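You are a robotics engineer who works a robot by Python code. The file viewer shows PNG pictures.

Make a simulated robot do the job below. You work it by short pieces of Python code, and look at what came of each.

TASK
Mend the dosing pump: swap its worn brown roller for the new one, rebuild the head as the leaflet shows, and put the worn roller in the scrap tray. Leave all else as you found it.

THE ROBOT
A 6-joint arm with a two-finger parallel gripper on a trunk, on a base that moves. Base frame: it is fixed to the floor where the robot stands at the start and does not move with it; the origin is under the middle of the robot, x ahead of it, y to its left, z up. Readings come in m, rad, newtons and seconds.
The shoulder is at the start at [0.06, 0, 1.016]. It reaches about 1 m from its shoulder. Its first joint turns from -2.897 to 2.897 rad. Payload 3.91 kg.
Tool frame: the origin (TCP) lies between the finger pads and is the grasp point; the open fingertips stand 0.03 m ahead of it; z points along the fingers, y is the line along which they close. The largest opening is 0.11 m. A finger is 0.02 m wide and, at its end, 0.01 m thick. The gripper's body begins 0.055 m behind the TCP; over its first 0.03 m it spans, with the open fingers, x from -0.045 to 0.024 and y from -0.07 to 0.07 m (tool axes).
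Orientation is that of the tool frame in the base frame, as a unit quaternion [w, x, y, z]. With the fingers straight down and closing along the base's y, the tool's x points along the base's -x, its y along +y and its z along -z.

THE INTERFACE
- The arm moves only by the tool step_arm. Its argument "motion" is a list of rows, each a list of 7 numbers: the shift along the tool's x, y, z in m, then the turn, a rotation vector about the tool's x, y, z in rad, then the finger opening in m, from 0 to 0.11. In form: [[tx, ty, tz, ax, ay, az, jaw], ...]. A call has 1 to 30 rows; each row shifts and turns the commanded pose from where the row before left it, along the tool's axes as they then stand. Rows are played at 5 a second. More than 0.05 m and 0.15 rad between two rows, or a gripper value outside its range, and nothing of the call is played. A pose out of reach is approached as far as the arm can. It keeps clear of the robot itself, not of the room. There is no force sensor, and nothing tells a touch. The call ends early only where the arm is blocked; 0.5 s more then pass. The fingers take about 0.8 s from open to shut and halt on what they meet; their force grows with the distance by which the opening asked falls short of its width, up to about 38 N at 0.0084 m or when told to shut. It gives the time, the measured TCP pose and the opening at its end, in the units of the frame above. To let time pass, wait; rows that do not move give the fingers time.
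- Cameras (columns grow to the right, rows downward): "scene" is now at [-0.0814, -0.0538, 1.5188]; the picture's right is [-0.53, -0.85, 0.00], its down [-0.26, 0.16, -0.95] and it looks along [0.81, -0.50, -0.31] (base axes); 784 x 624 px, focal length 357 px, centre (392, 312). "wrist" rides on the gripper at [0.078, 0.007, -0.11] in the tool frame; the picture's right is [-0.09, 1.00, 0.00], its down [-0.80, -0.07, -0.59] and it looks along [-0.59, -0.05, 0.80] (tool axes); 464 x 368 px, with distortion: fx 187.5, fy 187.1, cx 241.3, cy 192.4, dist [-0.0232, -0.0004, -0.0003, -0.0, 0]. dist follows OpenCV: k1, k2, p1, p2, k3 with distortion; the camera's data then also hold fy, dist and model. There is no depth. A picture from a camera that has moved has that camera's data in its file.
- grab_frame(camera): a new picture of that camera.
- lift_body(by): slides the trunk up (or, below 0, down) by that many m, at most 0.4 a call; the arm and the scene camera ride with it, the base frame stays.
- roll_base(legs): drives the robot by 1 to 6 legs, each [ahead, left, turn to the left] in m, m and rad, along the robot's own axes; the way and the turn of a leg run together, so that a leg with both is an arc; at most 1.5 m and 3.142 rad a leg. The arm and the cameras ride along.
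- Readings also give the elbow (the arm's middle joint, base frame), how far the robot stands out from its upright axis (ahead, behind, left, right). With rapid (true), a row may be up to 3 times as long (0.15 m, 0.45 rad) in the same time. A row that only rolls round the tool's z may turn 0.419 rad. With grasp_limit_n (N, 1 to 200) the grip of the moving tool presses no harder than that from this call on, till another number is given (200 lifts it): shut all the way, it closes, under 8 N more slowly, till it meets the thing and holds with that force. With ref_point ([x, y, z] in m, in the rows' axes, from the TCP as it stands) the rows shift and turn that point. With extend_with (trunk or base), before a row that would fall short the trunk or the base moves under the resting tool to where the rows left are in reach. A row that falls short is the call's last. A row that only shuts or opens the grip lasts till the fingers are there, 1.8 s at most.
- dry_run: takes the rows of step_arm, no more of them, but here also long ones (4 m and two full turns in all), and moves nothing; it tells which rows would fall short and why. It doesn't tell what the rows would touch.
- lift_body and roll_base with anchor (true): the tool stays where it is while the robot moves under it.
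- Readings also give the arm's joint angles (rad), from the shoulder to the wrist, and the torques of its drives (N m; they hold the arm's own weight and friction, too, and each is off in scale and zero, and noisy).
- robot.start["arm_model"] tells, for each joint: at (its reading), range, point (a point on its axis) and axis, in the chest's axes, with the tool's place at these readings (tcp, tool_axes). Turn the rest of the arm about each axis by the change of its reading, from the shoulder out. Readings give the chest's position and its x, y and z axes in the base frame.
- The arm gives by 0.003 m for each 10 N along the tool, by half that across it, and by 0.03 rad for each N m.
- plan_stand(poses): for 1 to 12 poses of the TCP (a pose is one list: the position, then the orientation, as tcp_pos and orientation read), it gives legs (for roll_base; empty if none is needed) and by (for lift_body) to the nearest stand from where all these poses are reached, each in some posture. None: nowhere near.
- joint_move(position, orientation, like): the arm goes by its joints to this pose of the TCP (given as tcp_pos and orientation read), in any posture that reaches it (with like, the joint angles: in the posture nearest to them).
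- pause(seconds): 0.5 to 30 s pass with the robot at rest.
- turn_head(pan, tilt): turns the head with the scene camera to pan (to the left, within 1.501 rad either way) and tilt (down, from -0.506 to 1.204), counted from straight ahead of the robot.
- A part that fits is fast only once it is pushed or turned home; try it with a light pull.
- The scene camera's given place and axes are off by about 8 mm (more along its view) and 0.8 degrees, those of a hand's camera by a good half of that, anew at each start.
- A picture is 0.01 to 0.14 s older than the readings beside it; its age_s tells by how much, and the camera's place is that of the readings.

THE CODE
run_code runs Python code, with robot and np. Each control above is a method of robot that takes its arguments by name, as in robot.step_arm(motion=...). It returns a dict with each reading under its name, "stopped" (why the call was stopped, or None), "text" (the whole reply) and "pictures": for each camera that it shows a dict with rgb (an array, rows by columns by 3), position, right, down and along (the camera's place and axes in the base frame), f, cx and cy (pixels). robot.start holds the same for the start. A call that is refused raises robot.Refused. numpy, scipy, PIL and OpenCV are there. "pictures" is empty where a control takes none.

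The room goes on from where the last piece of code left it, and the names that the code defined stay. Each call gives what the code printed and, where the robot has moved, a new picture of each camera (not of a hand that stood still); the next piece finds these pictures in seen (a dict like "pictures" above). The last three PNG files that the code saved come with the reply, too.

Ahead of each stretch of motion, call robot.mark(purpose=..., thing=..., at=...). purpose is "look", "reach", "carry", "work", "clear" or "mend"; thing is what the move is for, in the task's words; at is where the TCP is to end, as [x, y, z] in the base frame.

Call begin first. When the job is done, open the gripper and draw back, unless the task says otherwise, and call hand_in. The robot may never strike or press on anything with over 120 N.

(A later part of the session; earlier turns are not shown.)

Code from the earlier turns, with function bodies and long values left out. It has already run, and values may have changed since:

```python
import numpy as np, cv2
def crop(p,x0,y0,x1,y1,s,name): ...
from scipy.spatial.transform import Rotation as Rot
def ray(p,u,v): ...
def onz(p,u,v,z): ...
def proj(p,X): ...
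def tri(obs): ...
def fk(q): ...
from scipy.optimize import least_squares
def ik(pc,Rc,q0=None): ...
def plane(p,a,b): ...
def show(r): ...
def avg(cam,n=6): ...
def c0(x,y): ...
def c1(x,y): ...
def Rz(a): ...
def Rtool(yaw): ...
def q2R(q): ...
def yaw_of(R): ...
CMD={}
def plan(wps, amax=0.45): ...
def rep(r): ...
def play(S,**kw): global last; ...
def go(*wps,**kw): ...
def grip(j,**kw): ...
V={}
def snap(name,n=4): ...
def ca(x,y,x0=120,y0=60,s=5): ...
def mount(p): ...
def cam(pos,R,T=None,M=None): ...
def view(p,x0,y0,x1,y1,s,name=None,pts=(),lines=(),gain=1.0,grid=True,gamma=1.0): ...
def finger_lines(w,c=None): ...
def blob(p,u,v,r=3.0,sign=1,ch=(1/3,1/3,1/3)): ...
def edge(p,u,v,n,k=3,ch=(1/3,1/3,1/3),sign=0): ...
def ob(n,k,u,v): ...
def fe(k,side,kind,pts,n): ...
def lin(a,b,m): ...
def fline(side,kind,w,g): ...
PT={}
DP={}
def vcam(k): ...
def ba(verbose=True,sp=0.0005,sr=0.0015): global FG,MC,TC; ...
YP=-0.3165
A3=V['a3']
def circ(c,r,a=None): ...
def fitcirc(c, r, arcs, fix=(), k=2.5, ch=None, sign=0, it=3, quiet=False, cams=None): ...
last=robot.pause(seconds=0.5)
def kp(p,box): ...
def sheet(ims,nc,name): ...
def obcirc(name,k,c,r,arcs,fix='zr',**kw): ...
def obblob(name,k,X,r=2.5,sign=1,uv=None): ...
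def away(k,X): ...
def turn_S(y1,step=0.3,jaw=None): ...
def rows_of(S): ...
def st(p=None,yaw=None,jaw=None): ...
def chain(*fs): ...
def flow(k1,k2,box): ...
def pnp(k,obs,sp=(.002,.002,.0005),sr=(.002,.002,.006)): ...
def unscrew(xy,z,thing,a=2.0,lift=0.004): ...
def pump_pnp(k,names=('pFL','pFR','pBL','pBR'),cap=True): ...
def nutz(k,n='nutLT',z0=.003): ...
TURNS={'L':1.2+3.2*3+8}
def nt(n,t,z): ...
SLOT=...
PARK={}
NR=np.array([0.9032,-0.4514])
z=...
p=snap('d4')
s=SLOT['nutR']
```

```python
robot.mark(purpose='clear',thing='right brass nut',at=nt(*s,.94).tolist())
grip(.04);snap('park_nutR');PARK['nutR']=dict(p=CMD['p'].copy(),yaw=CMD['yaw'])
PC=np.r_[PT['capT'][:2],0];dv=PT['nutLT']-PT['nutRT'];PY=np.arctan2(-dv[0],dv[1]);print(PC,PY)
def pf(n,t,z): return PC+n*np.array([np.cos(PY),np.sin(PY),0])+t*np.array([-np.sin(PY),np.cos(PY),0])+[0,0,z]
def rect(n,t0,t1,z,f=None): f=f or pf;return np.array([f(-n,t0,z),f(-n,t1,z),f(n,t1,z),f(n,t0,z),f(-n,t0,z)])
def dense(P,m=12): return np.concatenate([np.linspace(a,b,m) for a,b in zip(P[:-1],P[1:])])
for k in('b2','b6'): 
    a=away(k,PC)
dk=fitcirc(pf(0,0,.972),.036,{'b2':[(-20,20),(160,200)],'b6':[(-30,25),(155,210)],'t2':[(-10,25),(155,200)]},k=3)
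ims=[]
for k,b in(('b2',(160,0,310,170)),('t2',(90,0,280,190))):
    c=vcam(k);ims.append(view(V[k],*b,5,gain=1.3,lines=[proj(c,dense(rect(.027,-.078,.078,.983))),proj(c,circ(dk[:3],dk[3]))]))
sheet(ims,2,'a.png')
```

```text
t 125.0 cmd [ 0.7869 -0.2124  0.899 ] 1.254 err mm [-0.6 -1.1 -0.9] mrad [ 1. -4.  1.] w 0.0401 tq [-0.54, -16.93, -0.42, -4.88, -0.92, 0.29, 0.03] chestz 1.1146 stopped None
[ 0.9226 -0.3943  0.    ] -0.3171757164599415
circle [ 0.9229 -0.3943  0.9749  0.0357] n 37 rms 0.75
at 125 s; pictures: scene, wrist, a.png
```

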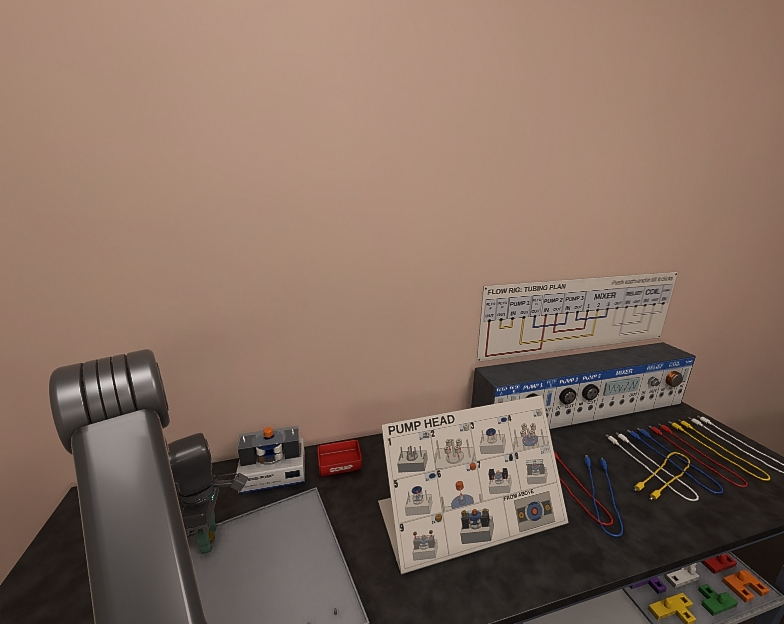

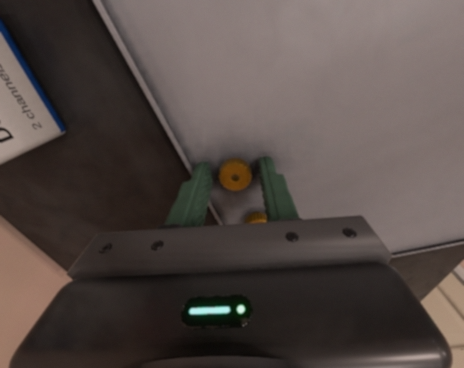

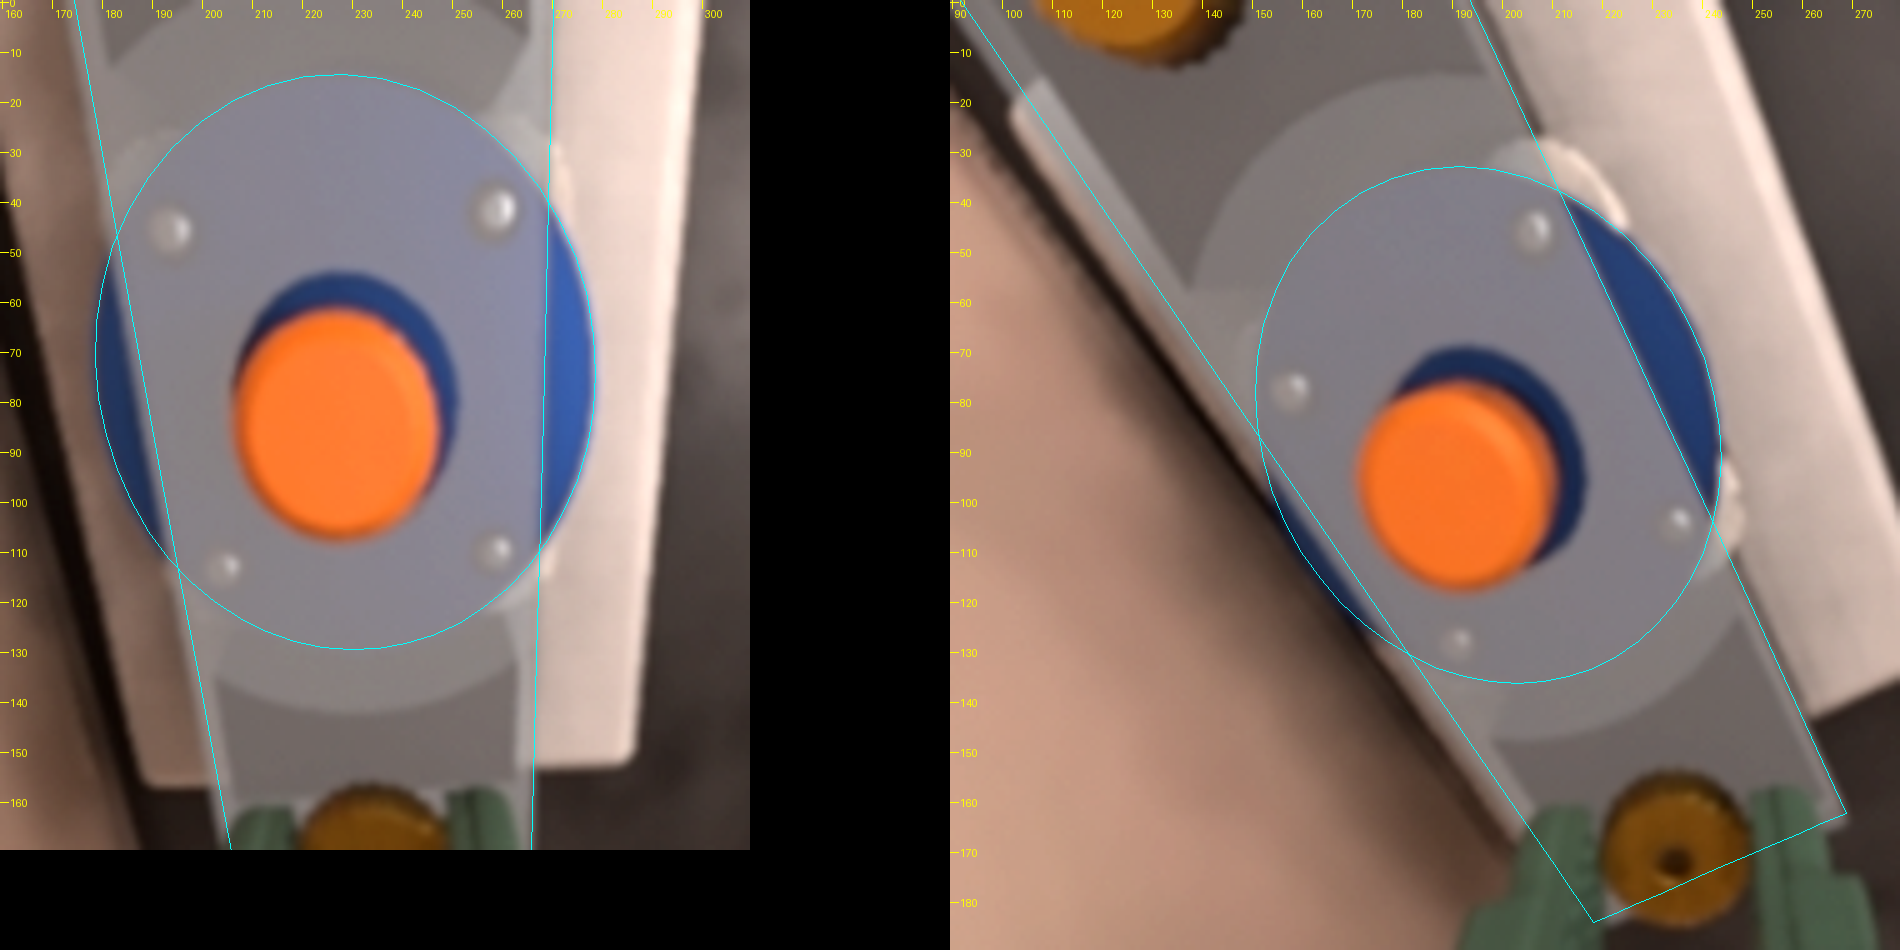

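```python
def fitlines(model,x0,views,free,k=2.0,it=3,ch=None):
    # model(x) -> dict name:(A,B); views: {view:[(name,s0,s1),...]}
    x=np.array(x0,float);cs={kk:vcam(kk) for kk in views}
    for _ in range(it):
        E=[];L=model(x)
        for kk,l in views.items():
            for nm,s0,s1 in l:
                A,B=L[nm]
                for s in np.linspace(s0,s1,7):
                    q=proj(cs[kk],[A+(B-A)*s,A+(B-A)*(s+.01)]);t=q[1]-q[0];n=np.array([t[1],-t[0]])/np.linalg.norm(t)
                    if not(4<q[0][0]<459 and 4<q[0][1]<363): continue
                    e,g,ok=edge(V[kk],*q[0],n,k,ch)
                    if ok and g>1.5:E.append((kk,nm,s,e,n))
        def f(y):
            z=x.copy();z[free]=y;L=model(z);return np.array([(proj(cs[kk],L[nm][0]+(L[nm][1]-L[nm][0])*s)-e)@n for kk,nm,s,e,n in E])
        r=least_squares(f,x[free],loss='soft_l1',f_scale=.3,x_scale=1e-3);x[free]=r.x
    print('lines',x,'n',len(E),'rms',np.round(np.sqrt((r.fun**2).mean()),2));return x
def covm(x):
    w,zt,zb,n0=x
    return dict(rt=(pf(n0+w,-.078,zt),pf(n0+w,.078,zt)),ft=(pf(n0-w,-.078,zt),pf(n0-w,.078,zt)),fb=(pf(n0-w,-.078,zb),pf(n0-w,.078,zb)))
xc=fitlines(covm,[.0275,.983,.978,0],{'a3':[('rt',.1,.3),('rt',.75,.95),('fb',.42,.58)],'a4':[('rt',.1,.3),('fb',.42,.58)],'a9':[('rt',.1,.3),('fb',.42,.58)],'t0':[('rt',.1,.3),('fb',.42,.58)],'a1':[('fb',.42,.58)],
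   'b2':[('rt',.42,.58),('ft',.42,.58)],'t2':[('rt',.42,.58),('ft',.42,.58)]},[0,1,2,3])
arc=fitcirc(pf(0,0,.978),.046,{'a3':[(65,115),(245,295)],'a4':[(245,295)],'t0':[(245,295)],'t1':[(245,295)],'t2':[(65,115),(245,295)],'b2':[(65,115)],'a1':[(65,115),(245,295)]},fix='xy',k=3)
dk=fitcirc(pf(0,0,.975),.0357,{'b2':[(50,130),(230,310)],'t2':[(50,130),(230,310)],'t1':[(50,130),(230,310)],'t0':[(50,120),(250,310)],'a3':[(250,300),(60,100)]},k=2)
c=vcam('a3');view(A3,80,100,270,200,7,'a.png',lines=[proj(c,dense(rect(xc[0],-.079,.079,z))) for z in xc[1:3]]+[proj(c,circ(x[:3],x[3])) for x in(arc,dk)],gain=1.4)
```

```text
lines [0.0275 0.9852 0.9787 0.0005] n 98 rms 0.23
circle [ 0.9226 -0.3943  0.9784  0.0447] n 70 rms 0.39
circle [ 0.9228 -0.3942  0.9753  0.0357] n 94 rms 0.43
at 125 s; pictures: a.png
```

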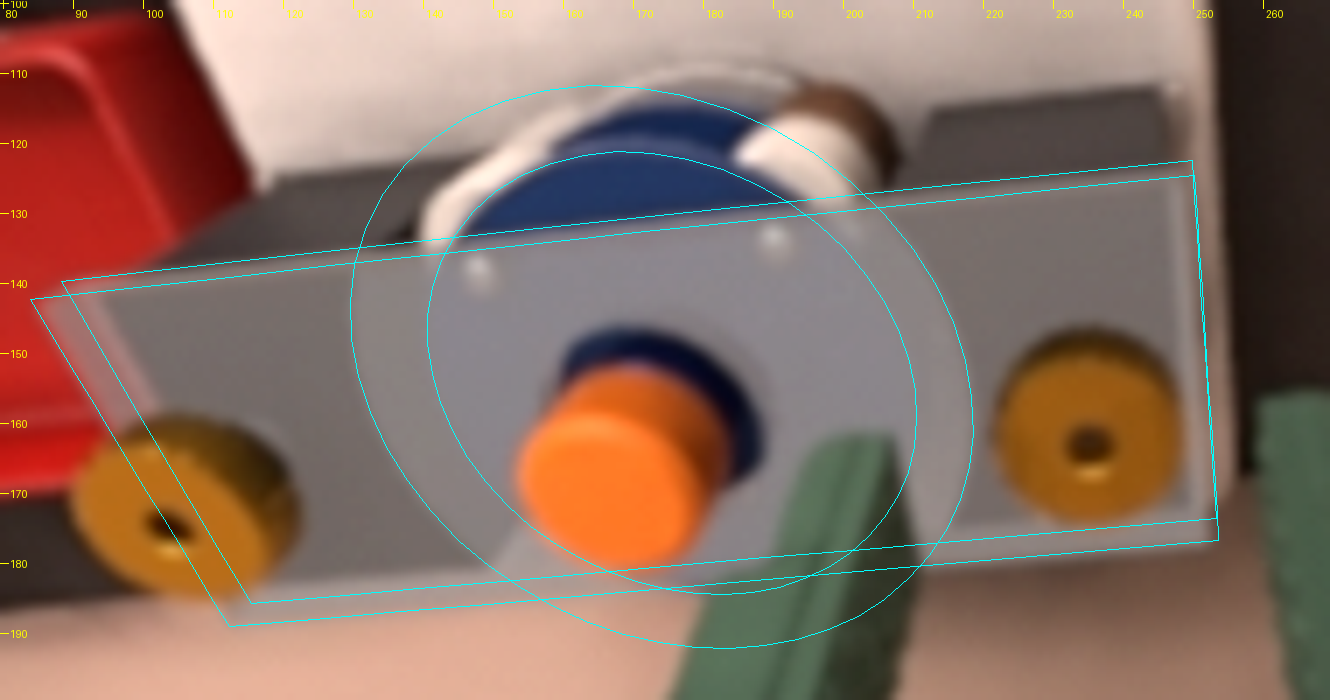

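```python
CC=np.array([0.9232,-0.3921]);Y90=YP+np.pi/2
robot.mark(purpose='reach',thing='clear cover',at=[*CC,1.0085])
go(dict(p=nt(*s,.96),v=.15,r=.03),dict(p=nt(-.09,.05,1.065),jaw=.072,v=.22,r=.05),dict(p=[*CC,1.065],yaw=Y90,v=.2,r=.018),dict(p=[*CC,1.04],v=.08))
p=snap('e0');print(pump_pnp('e0'))
c=vcam('e0');view(p,160,50,310,230,6,'a.png',lines=[proj(c,dense(rect(xc[0],-.078,.078,.9845))),proj(c,circ(dk[:3],dk[3]))],pts=[proj(c,PT[n]) for n in('pFL','pFR','pBL','pBR','capT')]+[proj(c,pf(0,-.0625,.999))],gain=1.3)
print('tcp in pump frame',p['mp']+DP['e0'][:3]-PC,'yaw',yaw_of(Rot.from_rotvec(DP['e0'][3:]).as_matrix()@p['mR'])-PY-np.pi/2)
```

```text
t 129.1 cmd [ 0.9232 -0.3921  1.04  ] 1.254 err mm [-1.  -1.8 -0.4] mrad [ 2. -6.  3.] w 0.0724 tq [-0.82, -21.23, -0.28, -6.61, -1.17, 0.17, 0.07] chestz 1.1136 stopped None
(array([-0.0006, -0.0017, -0.0001,  0.0001, -0.0005,  0.0043]), np.float64(0.1790509019518335), 5)
tcp in pump frame [-0.0009 -0.0013  1.0395] yaw 0.007652347139755378
at 129 s; pictures: scene, wrist, a.png
```

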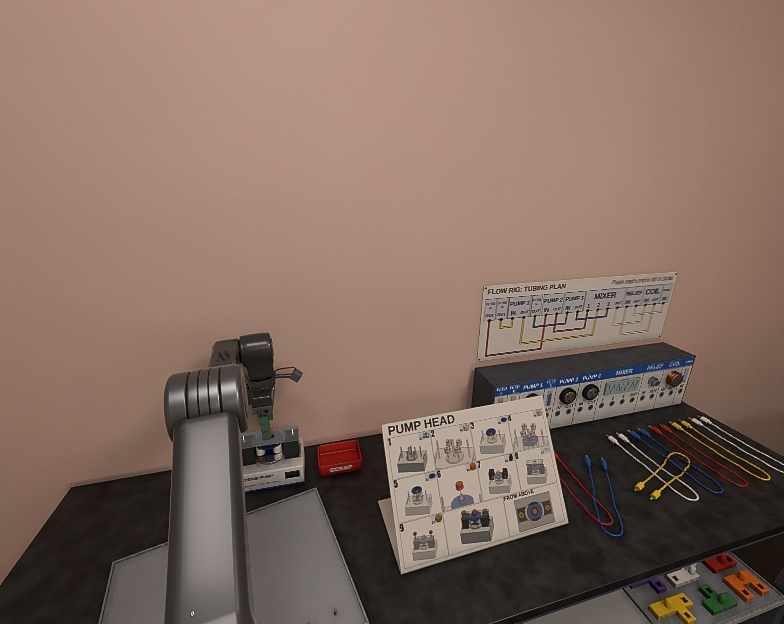

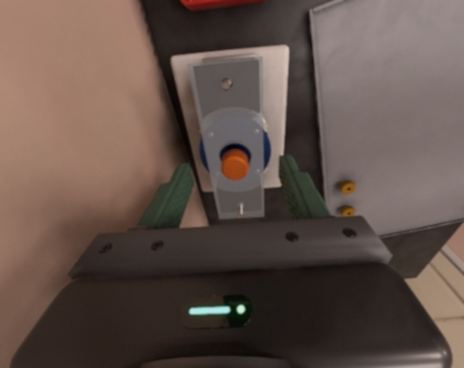

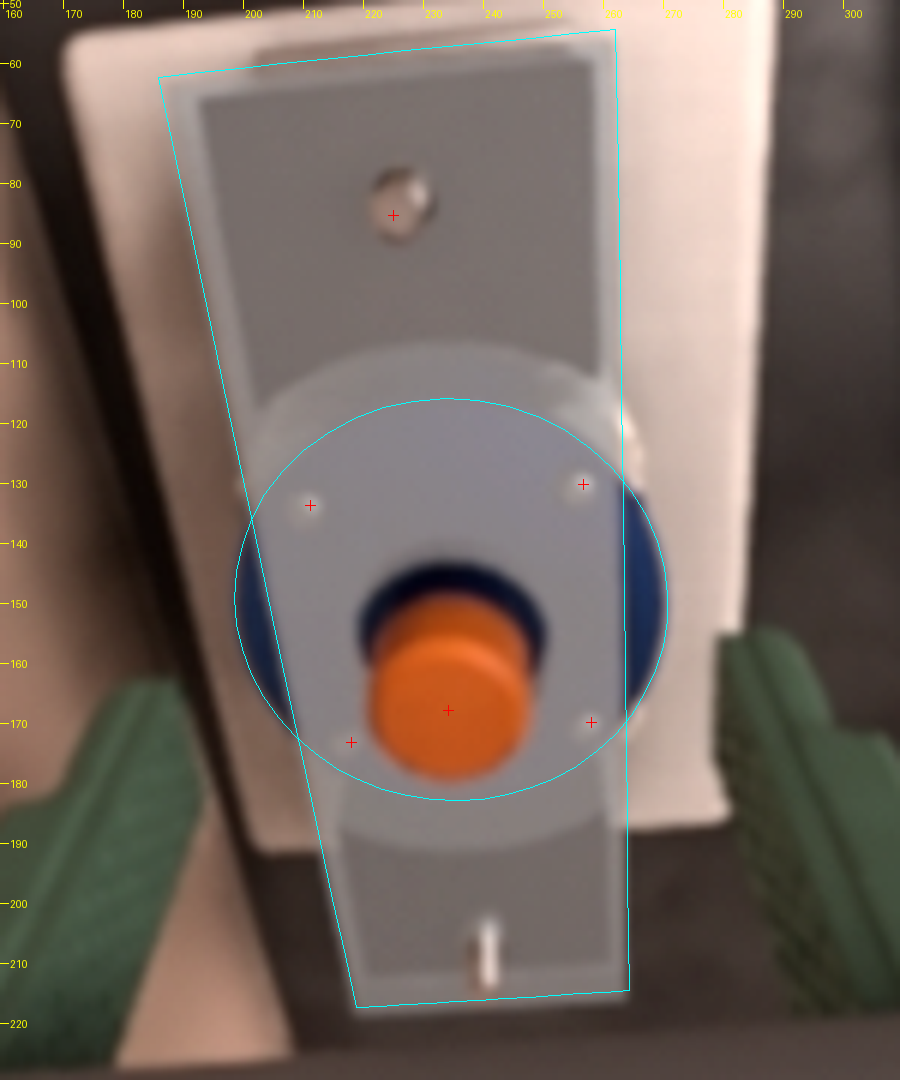

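```python
CC=np.array([0.9238,-0.3911]);Y90=YP+np.pi/2-.004
go(dict(p=[*CC,1.0087],yaw=Y90,jaw=.068,v=.05))
snap('e1');grip(0.0,grasp_limit_n=25);p=snap('e2')
for k in('e1','e2'):
    print(pump_pnp(k));print('tcp in pump frame',V[k]['mp']+DP[k][:3]-PC,'yaw',yaw_of(Rot.from_rotvec(DP[k][3:]).as_matrix()@V[k]['mR'])-PY-np.pi/2)
sheet([view(V[k],160,40,310,230,5,gain=1.3) for k in('e1','e2')],2,'a.png')
```

```text
t 130.2 cmd [ 0.9238 -0.3911  1.0087] 1.25 err mm [-0.1 -3.  -0.8] mrad [ 6. -1. -0.] w 0.0684 tq [-0.53, -21.13, -0.24, -6.79, -1.15, 0.19, 0.05] chestz 1.1136 stopped None
t 131.5 cmd [ 0.9238 -0.3911  1.0087] 1.25 err mm [ 0.1 -3.1 -0.7] mrad [ 7. -3. -0.] w 0.0533 tq [-0.67, -20.84, -0.68, -7.23, -1.34, 0.09, 0.06] chestz 1.1136 stopped None
(array([-0.0007, -0.0003,  0.0001,  0.0003, -0.0003,  0.0038]), np.float64(0.2502854611459988), 4)
tcp in pump frame [ 0.0004 -0.0001  1.008 ] yaw -5.173129645696939e-05
(array([-0.0008, -0.0003,  0.0003,  0.    , -0.0002,  0.002 ]), np.float64(0.2291493216435365), 4)
tcp in pump frame [ 0.0005 -0.0003  1.0083] yaw -0.0017939850077153263
at 132 s; pictures: scene, wrist, a.png
```

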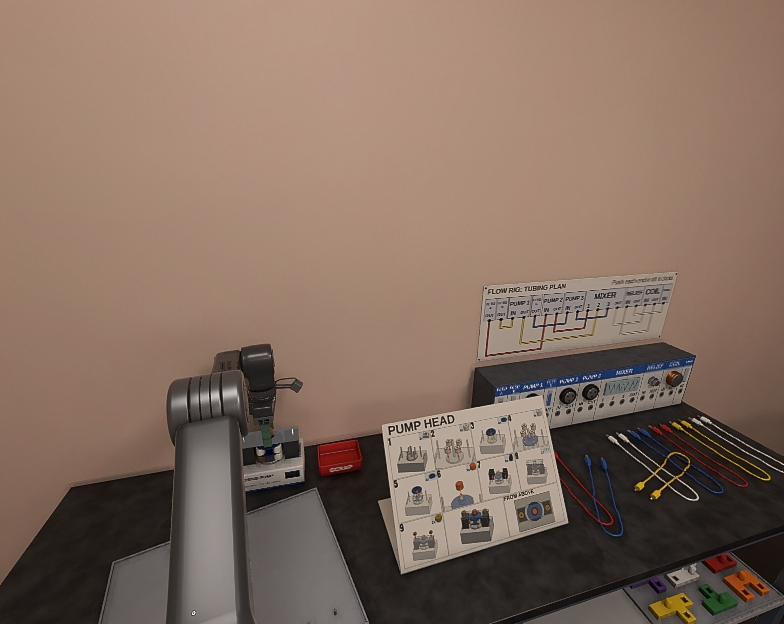

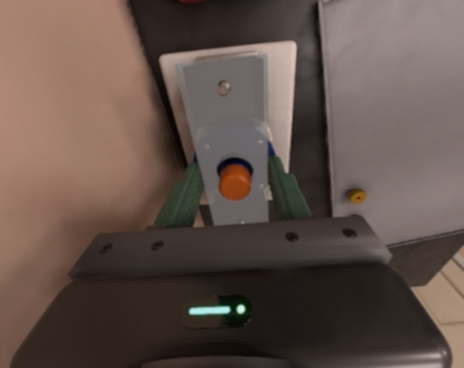

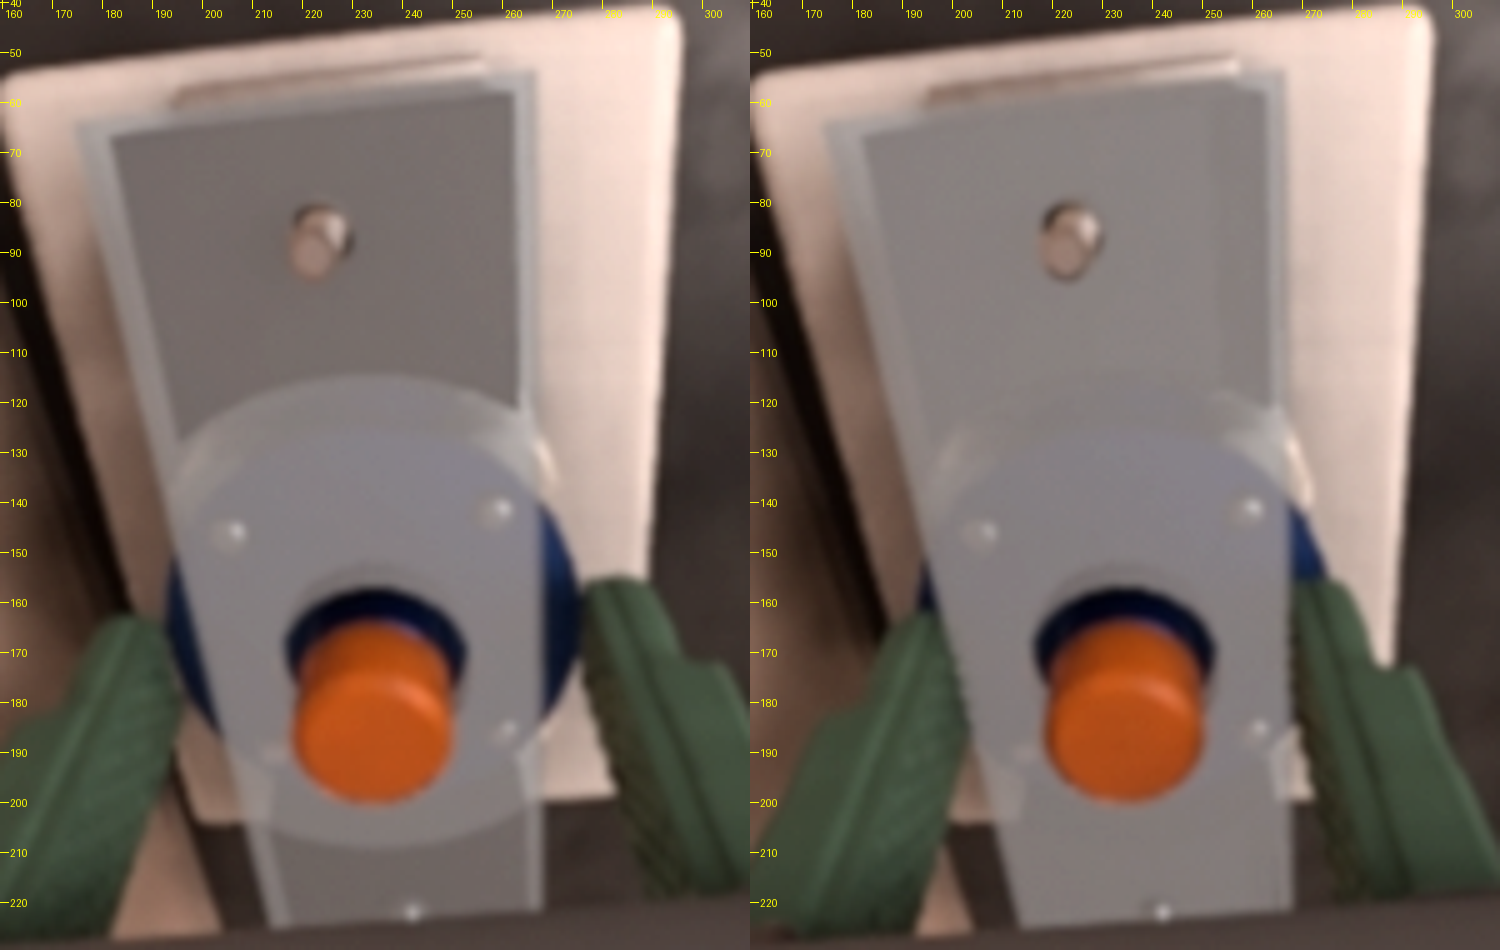

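```python
HOME={'cover':dict(p=CMD['p'].copy(),yaw=CMD['yaw'])}
s=SLOT['cover']
robot.mark(purpose='carry',thing='clear cover',at=nt(*s,.894).tolist())
go(dict(p=[*CC,1.041],v=.03))
p=snap('e3');print(pump_pnp('e3'));print('tcp in pump frame',p['mp']+DP['e3'][:3]-PC)
sheet([view(V[k],160,40,310,230,5,gain=1.3) for k in('e2','e3')],2,'a.png')
```

```text
t 133.1 cmd [ 0.9238 -0.3911  1.041 ] 1.25 err mm [ 0.2 -2.9 -0.1] mrad [ 5. -4. -0.] w 0.0533 tq [-0.36, -21.52, -0.29, -7.32, -1.21, 0.19, 0.03] chestz 1.1136 stopped None
(array([-0.0011, -0.001 , -0.0003,  0.0016, -0.0003,  0.0019]), np.float64(0.5177273251117633), 5)
tcp in pump frame [ 0.0004 -0.0007  1.0406]
at 133 s; pictures: scene, wrist, a.png
```

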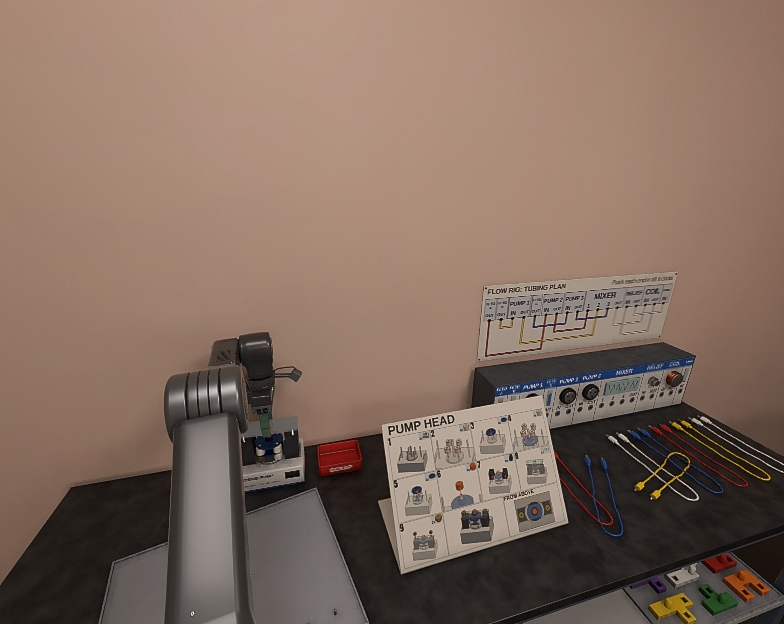

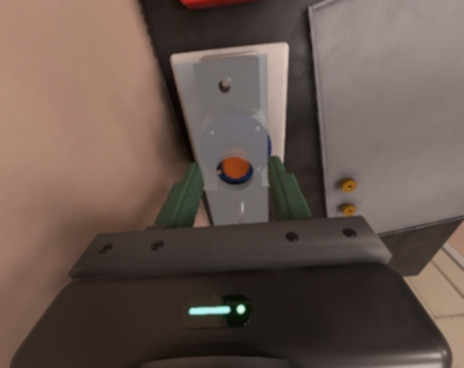

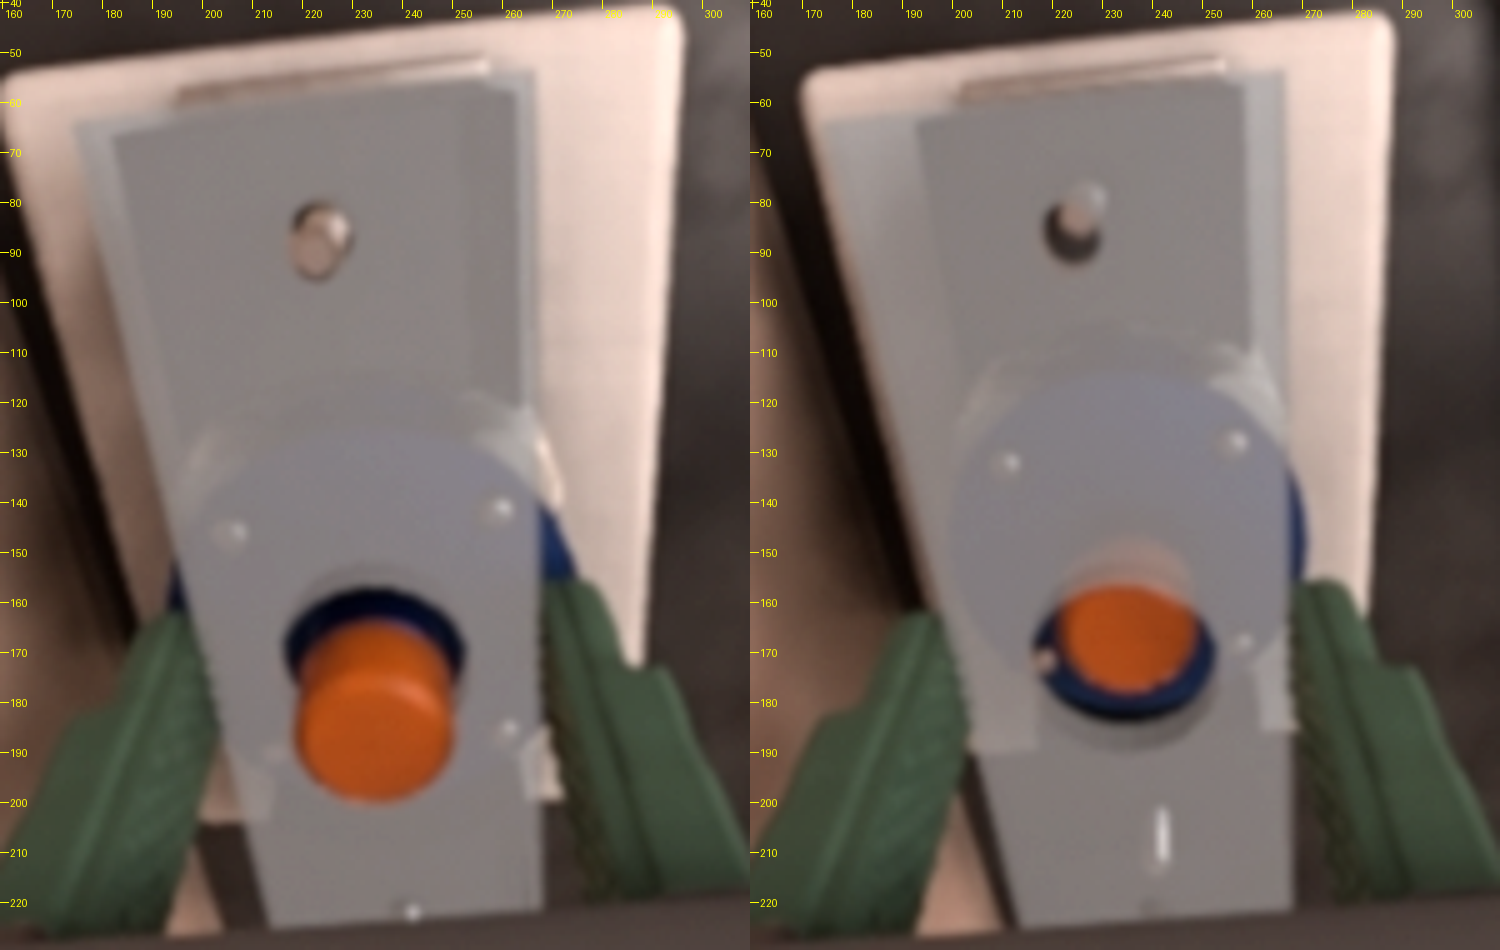

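```python
go(dict(p=[*CC,1.065],v=.12,r=.018),dict(p=nt(-.14,0.07,1.05),v=.22,r=.06),dict(p=nt(*s,.95),v=.22,r=.03),dict(p=nt(*s,.902),v=.12),dict(p=nt(*s,.8932),v=.025))
p=snap('e4');sheet([view(V[k],160,40,310,230,5,gain=1.3) for k in('e3','e4')],2,'a.png')
```

```text
t 136.6 cmd [ 0.6869 -0.1481  0.8932] 1.25 err mm [-2.2 -0.9  2.6] mrad [ 6. -1. -0.] w 0.0533 tq [-0.18, -12.4, -0.15, -2.2, -0.59, -0.42, -0.01] chestz 1.1157 stopped None
at 137 s; pictures: scene, wrist, a.png
```

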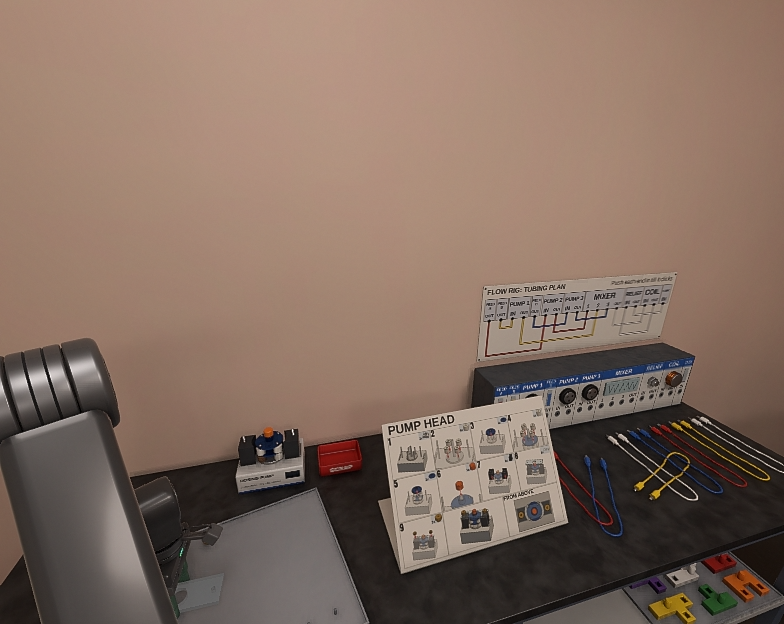

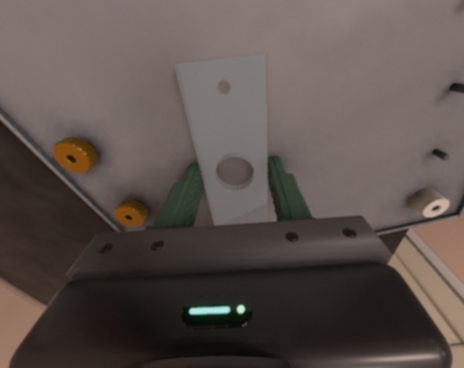

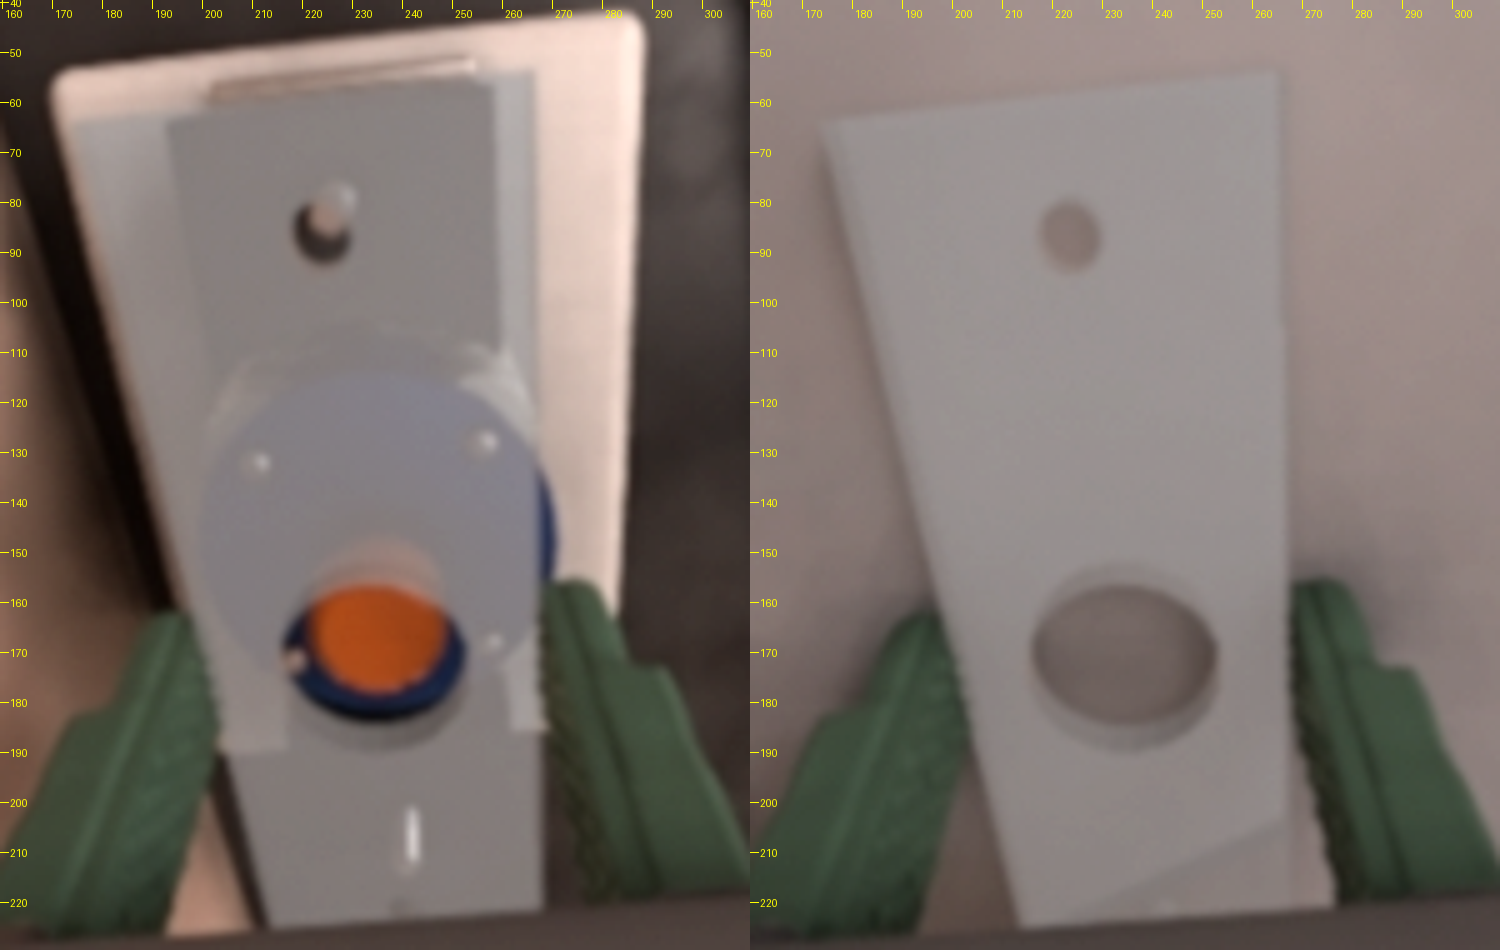

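```python
robot.mark(purpose='clear',thing='clear cover',at=nt(*s,.94).tolist())
play(chain(lambda:st(nt(*s,.8952)),lambda:st(jaw=.07)));snap('park_cover');PARK['cover']=dict(p=CMD['p'].copy(),yaw=CMD['yaw'])
SLOT['blkL']=(-.335,.015);SLOT['blkR']=(-.33,-.075)
PCc=np.array([0.9235,-0.3910,0]);PYc=YP-.004   # pump centre and heading in commanded coordinates
def pc(n,t,z): return PCc+n*np.array([np.cos(PYc),np.sin(PYc),0])+t*np.array([-np.sin(PYc),np.cos(PYc),0])+[0,0,z]
robot.mark(purpose='reach',thing='left black block',at=pc(0,.0615,.99).tolist())
go(dict(p=nt(*s,.95),v=.15,r=.03),dict(p=nt(-.10,.09,1.06),jaw=.066,v=.22,r=.05),dict(p=pc(0,.0615,1.06),v=.2,r=.02),dict(p=pc(0,.0615,1.03),v=.08))
p=snap('f0');print(pump_pnp('f0'))
def where(k):
    d=V[k]['mp']+DP[k][:3]-PC;y=yaw_of(Rot.from_rotvec(DP[k][3:]).as_matrix()@V[k]['mR'])-PY
    o=np.array([d@[np.cos(PY),np.sin(PY),0],d@[-np.sin(PY),np.cos(PY),0],d[2]]);print(k,'tcp n,t,z',o,'yaw',round(y,4));return o,y
where('f0')
c=vcam('f0');view(p,160,0,310,200,6,'a.png',lines=[proj(c,dense(rect(.0245,.0375,.076,.9785)))],pts=[proj(c,PT[n]) for n in('pFL','pFR','pBL','pBR','capT')]+[proj(c,pf(0,.0625,.999))],gain=1.3,gamma=.8)
```

```text
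t 137.3 cmd [ 0.6869 -0.1481  0.8952] 1.25 err mm [ 0.5 -0.5  1.3] mrad [ 3. -0. -0.] w 0.0701 tq [-1.52, -13.52, -0.52, -1.93, -0.43, 0.18, 0.02] chestz 1.115 stopped None
t 140.8 cmd [ 0.9429 -0.3326  1.03  ] 1.25 err mm [ 0.1 -1.5 -0.2] mrad [ 1. -4.  1.] w 0.0661 tq [-0.37, -21.37, -0.14, -7.48, -1.23, 0.06, 0.05] chestz 1.1156 stopped None
(array([-0.0005, -0.0018, -0.0004,  0.001 , -0.0017, -0.001 ]), np.float64(0.6309216494666235), 5)
f0 tcp n,t,z [0.0008 0.0617 1.0294] yaw 1.5676
at 141 s; pictures: scene, wrist, a.png
```

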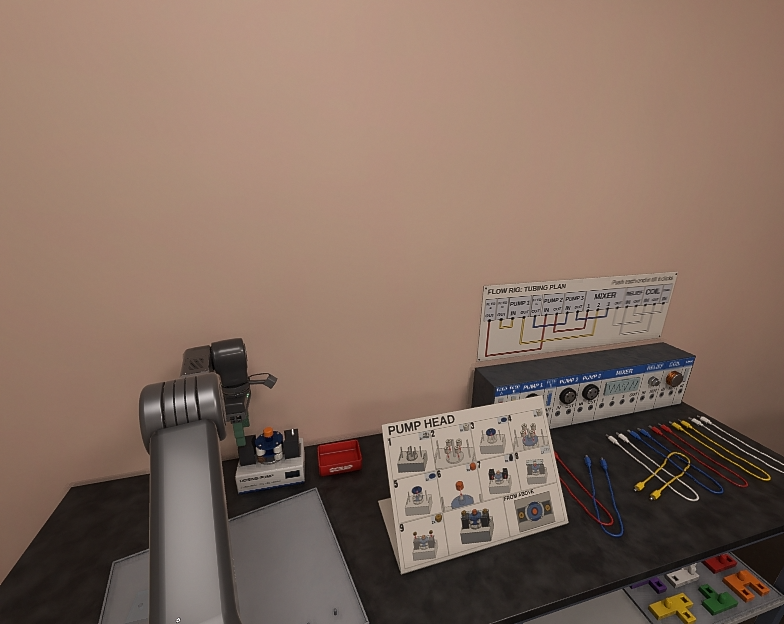

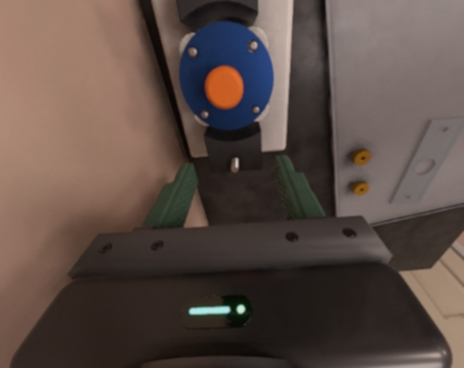

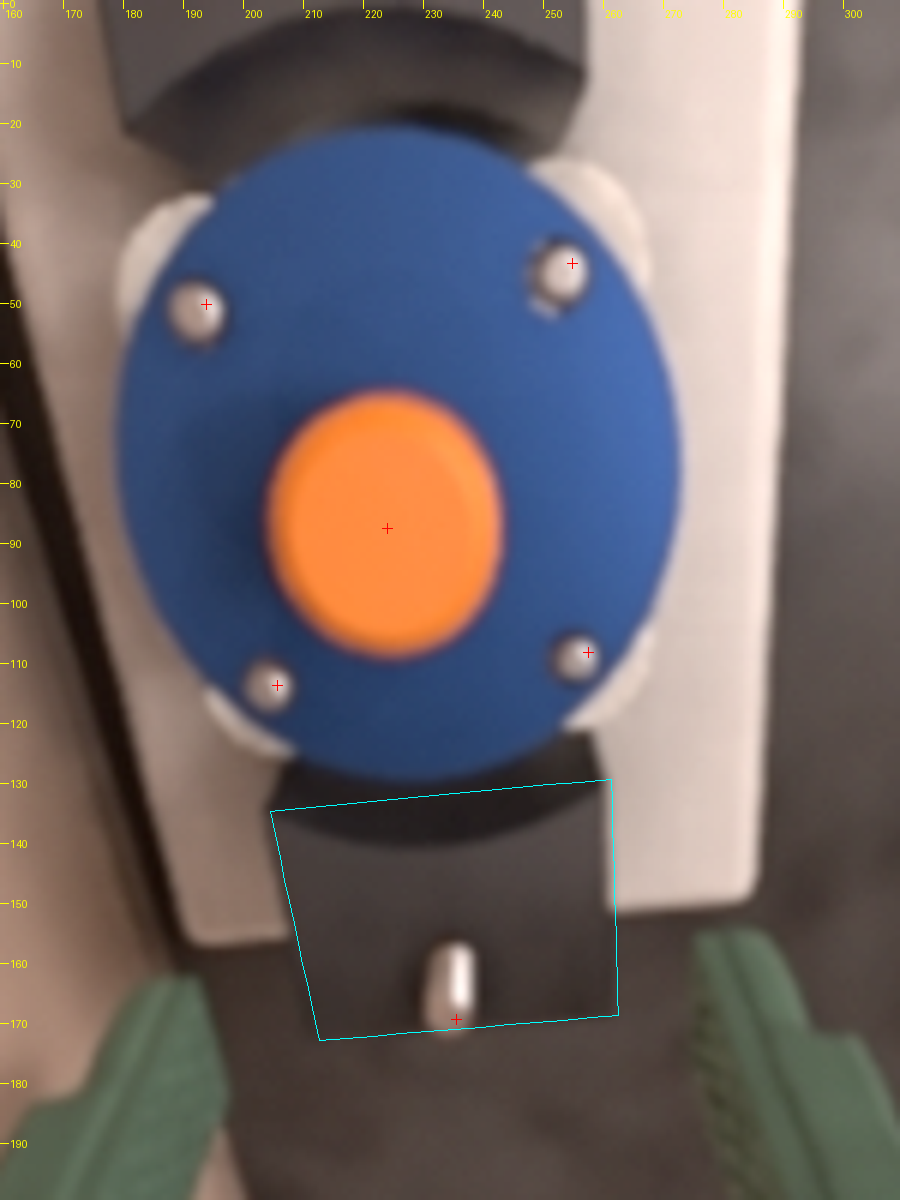

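```python
go(dict(p=pc(0,.0615,.99),v=.06));snap('f1')
grip(0.0,grasp_limit_n=25);snap('f2');HOME['blkL']=dict(p=CMD['p'].copy(),yaw=CMD['yaw'])
s=SLOT['blkL']
robot.mark(purpose='carry',thing='left black block',at=nt(*s,.934).tolist())
go(dict(p=pc(0,.0615,.998),v=.03));snap('f3')
sheet([view(V[k],170,60,300,230,4,gain=1.3,gamma=.75) for k in('f1','f2','f3')],3,'a.png')
```

```text
t 142.0 cmd [ 0.9429 -0.3326  0.99  ] 1.25 err mm [-1.1 -2.   0. ] mrad [ 1. -4.  1.] w 0.0661 tq [-0.31, -21.54, -0.23, -6.99, -1.14, 0.08, 0.03] chestz 1.1156 stopped None
t 143.1 cmd [ 0.9429 -0.3326  0.99  ] 1.25 err mm [-0.3 -1.7 -1. ] mrad [2. 1. 2.] w 0.05 tq [-0.23, -22.0, -0.74, -7.01, -1.33, 0.29, 0.02] chestz 1.1156 stopped None
t 144.0 cmd [ 0.9429 -0.3326  0.998 ] 1.25 err mm [ 0.4 -1.7 -0.2] mrad [2. 1. 2.] w 0.05 tq [-0.07, -21.49, -0.17, -7.65, -1.3, 0.22, 0.0] chestz 1.1156 stopped None
at 144 s; pictures: scene, wrist, a.png
```

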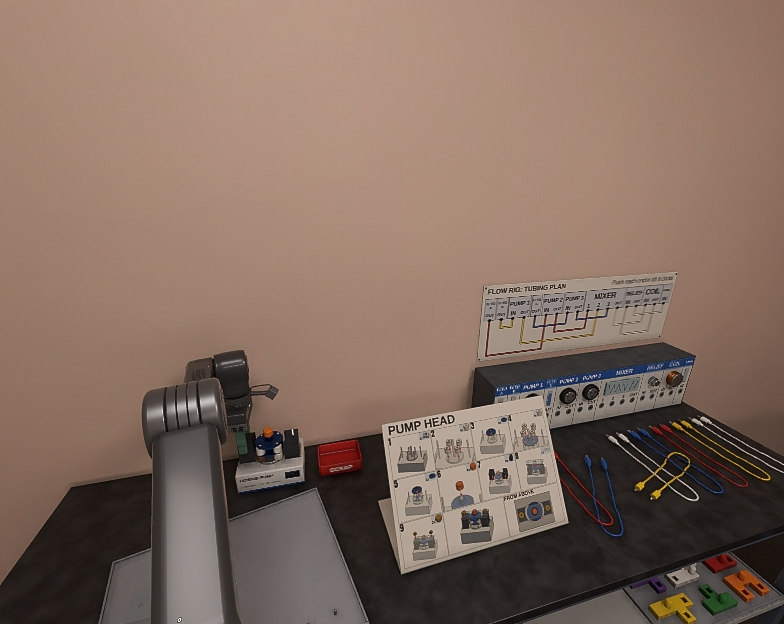

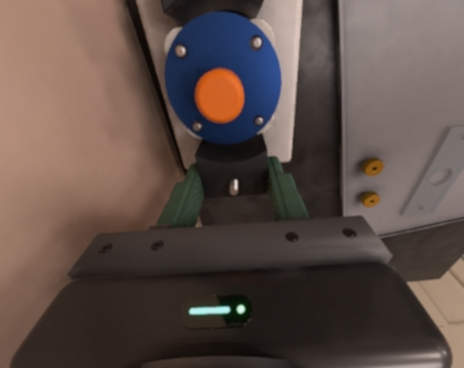

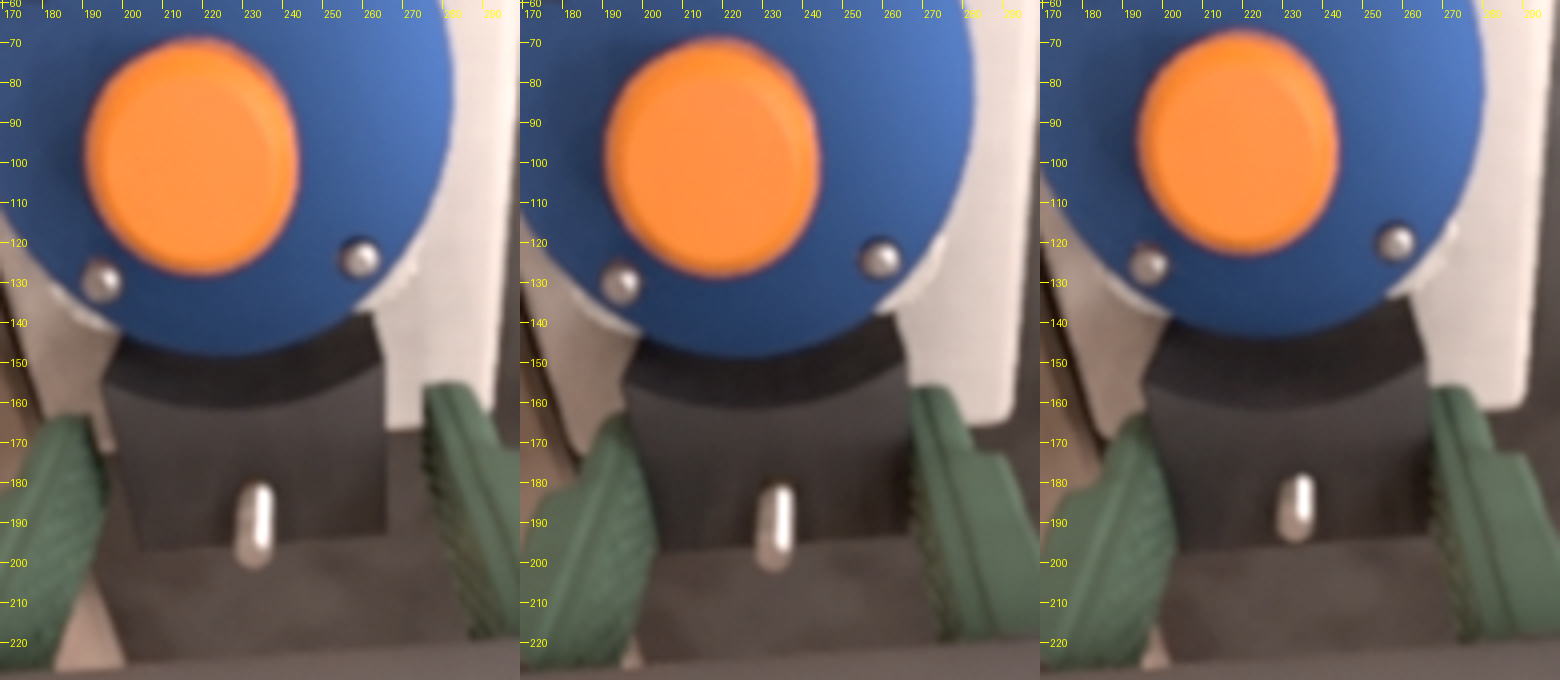

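```python
go(dict(p=pc(0,.0615,1.075),v=.06));snap('f4');V['Sf4']=avg('scene',4)
go(dict(p=pc(0,.0615,1.085),v=.1,r=.009),dict(p=nt(-.15,0.04,1.075),v=.22,r=.06),dict(p=nt(*s,.99),v=.22,r=.03),dict(p=nt(*s,.944),v=.12),dict(p=nt(*s,.934),v=.025))
snap('f5')
sheet([view(V[k],170,60,300,230,4,gain=1.3,gamma=.75) for k in('f4','f5')]+[view(V['Sf4'],220,395,290,480,8,gain=1.5)],3,'a.png')
```

```text
t 145.7 cmd [ 0.9429 -0.3326  1.075 ] 1.25 err mm [-0.2 -2.3  1.3] mrad [2. 1. 2.] w 0.05 tq [-0.83, -21.46, -0.36, -7.96, -1.24, 0.21, 0.03] chestz 1.1156 stopped None
t 149.2 cmd [ 0.6085 -0.275   0.934 ] 1.25 err mm [-1.  -2.8 -0.7] mrad [ 3. -0.  2.] w 0.05 tq [-0.55, -11.96, -0.72, -1.96, -0.79, 0.23, 0.07] chestz 1.1157 stopped None
at 149 s; pictures: scene, wrist, a.png
```

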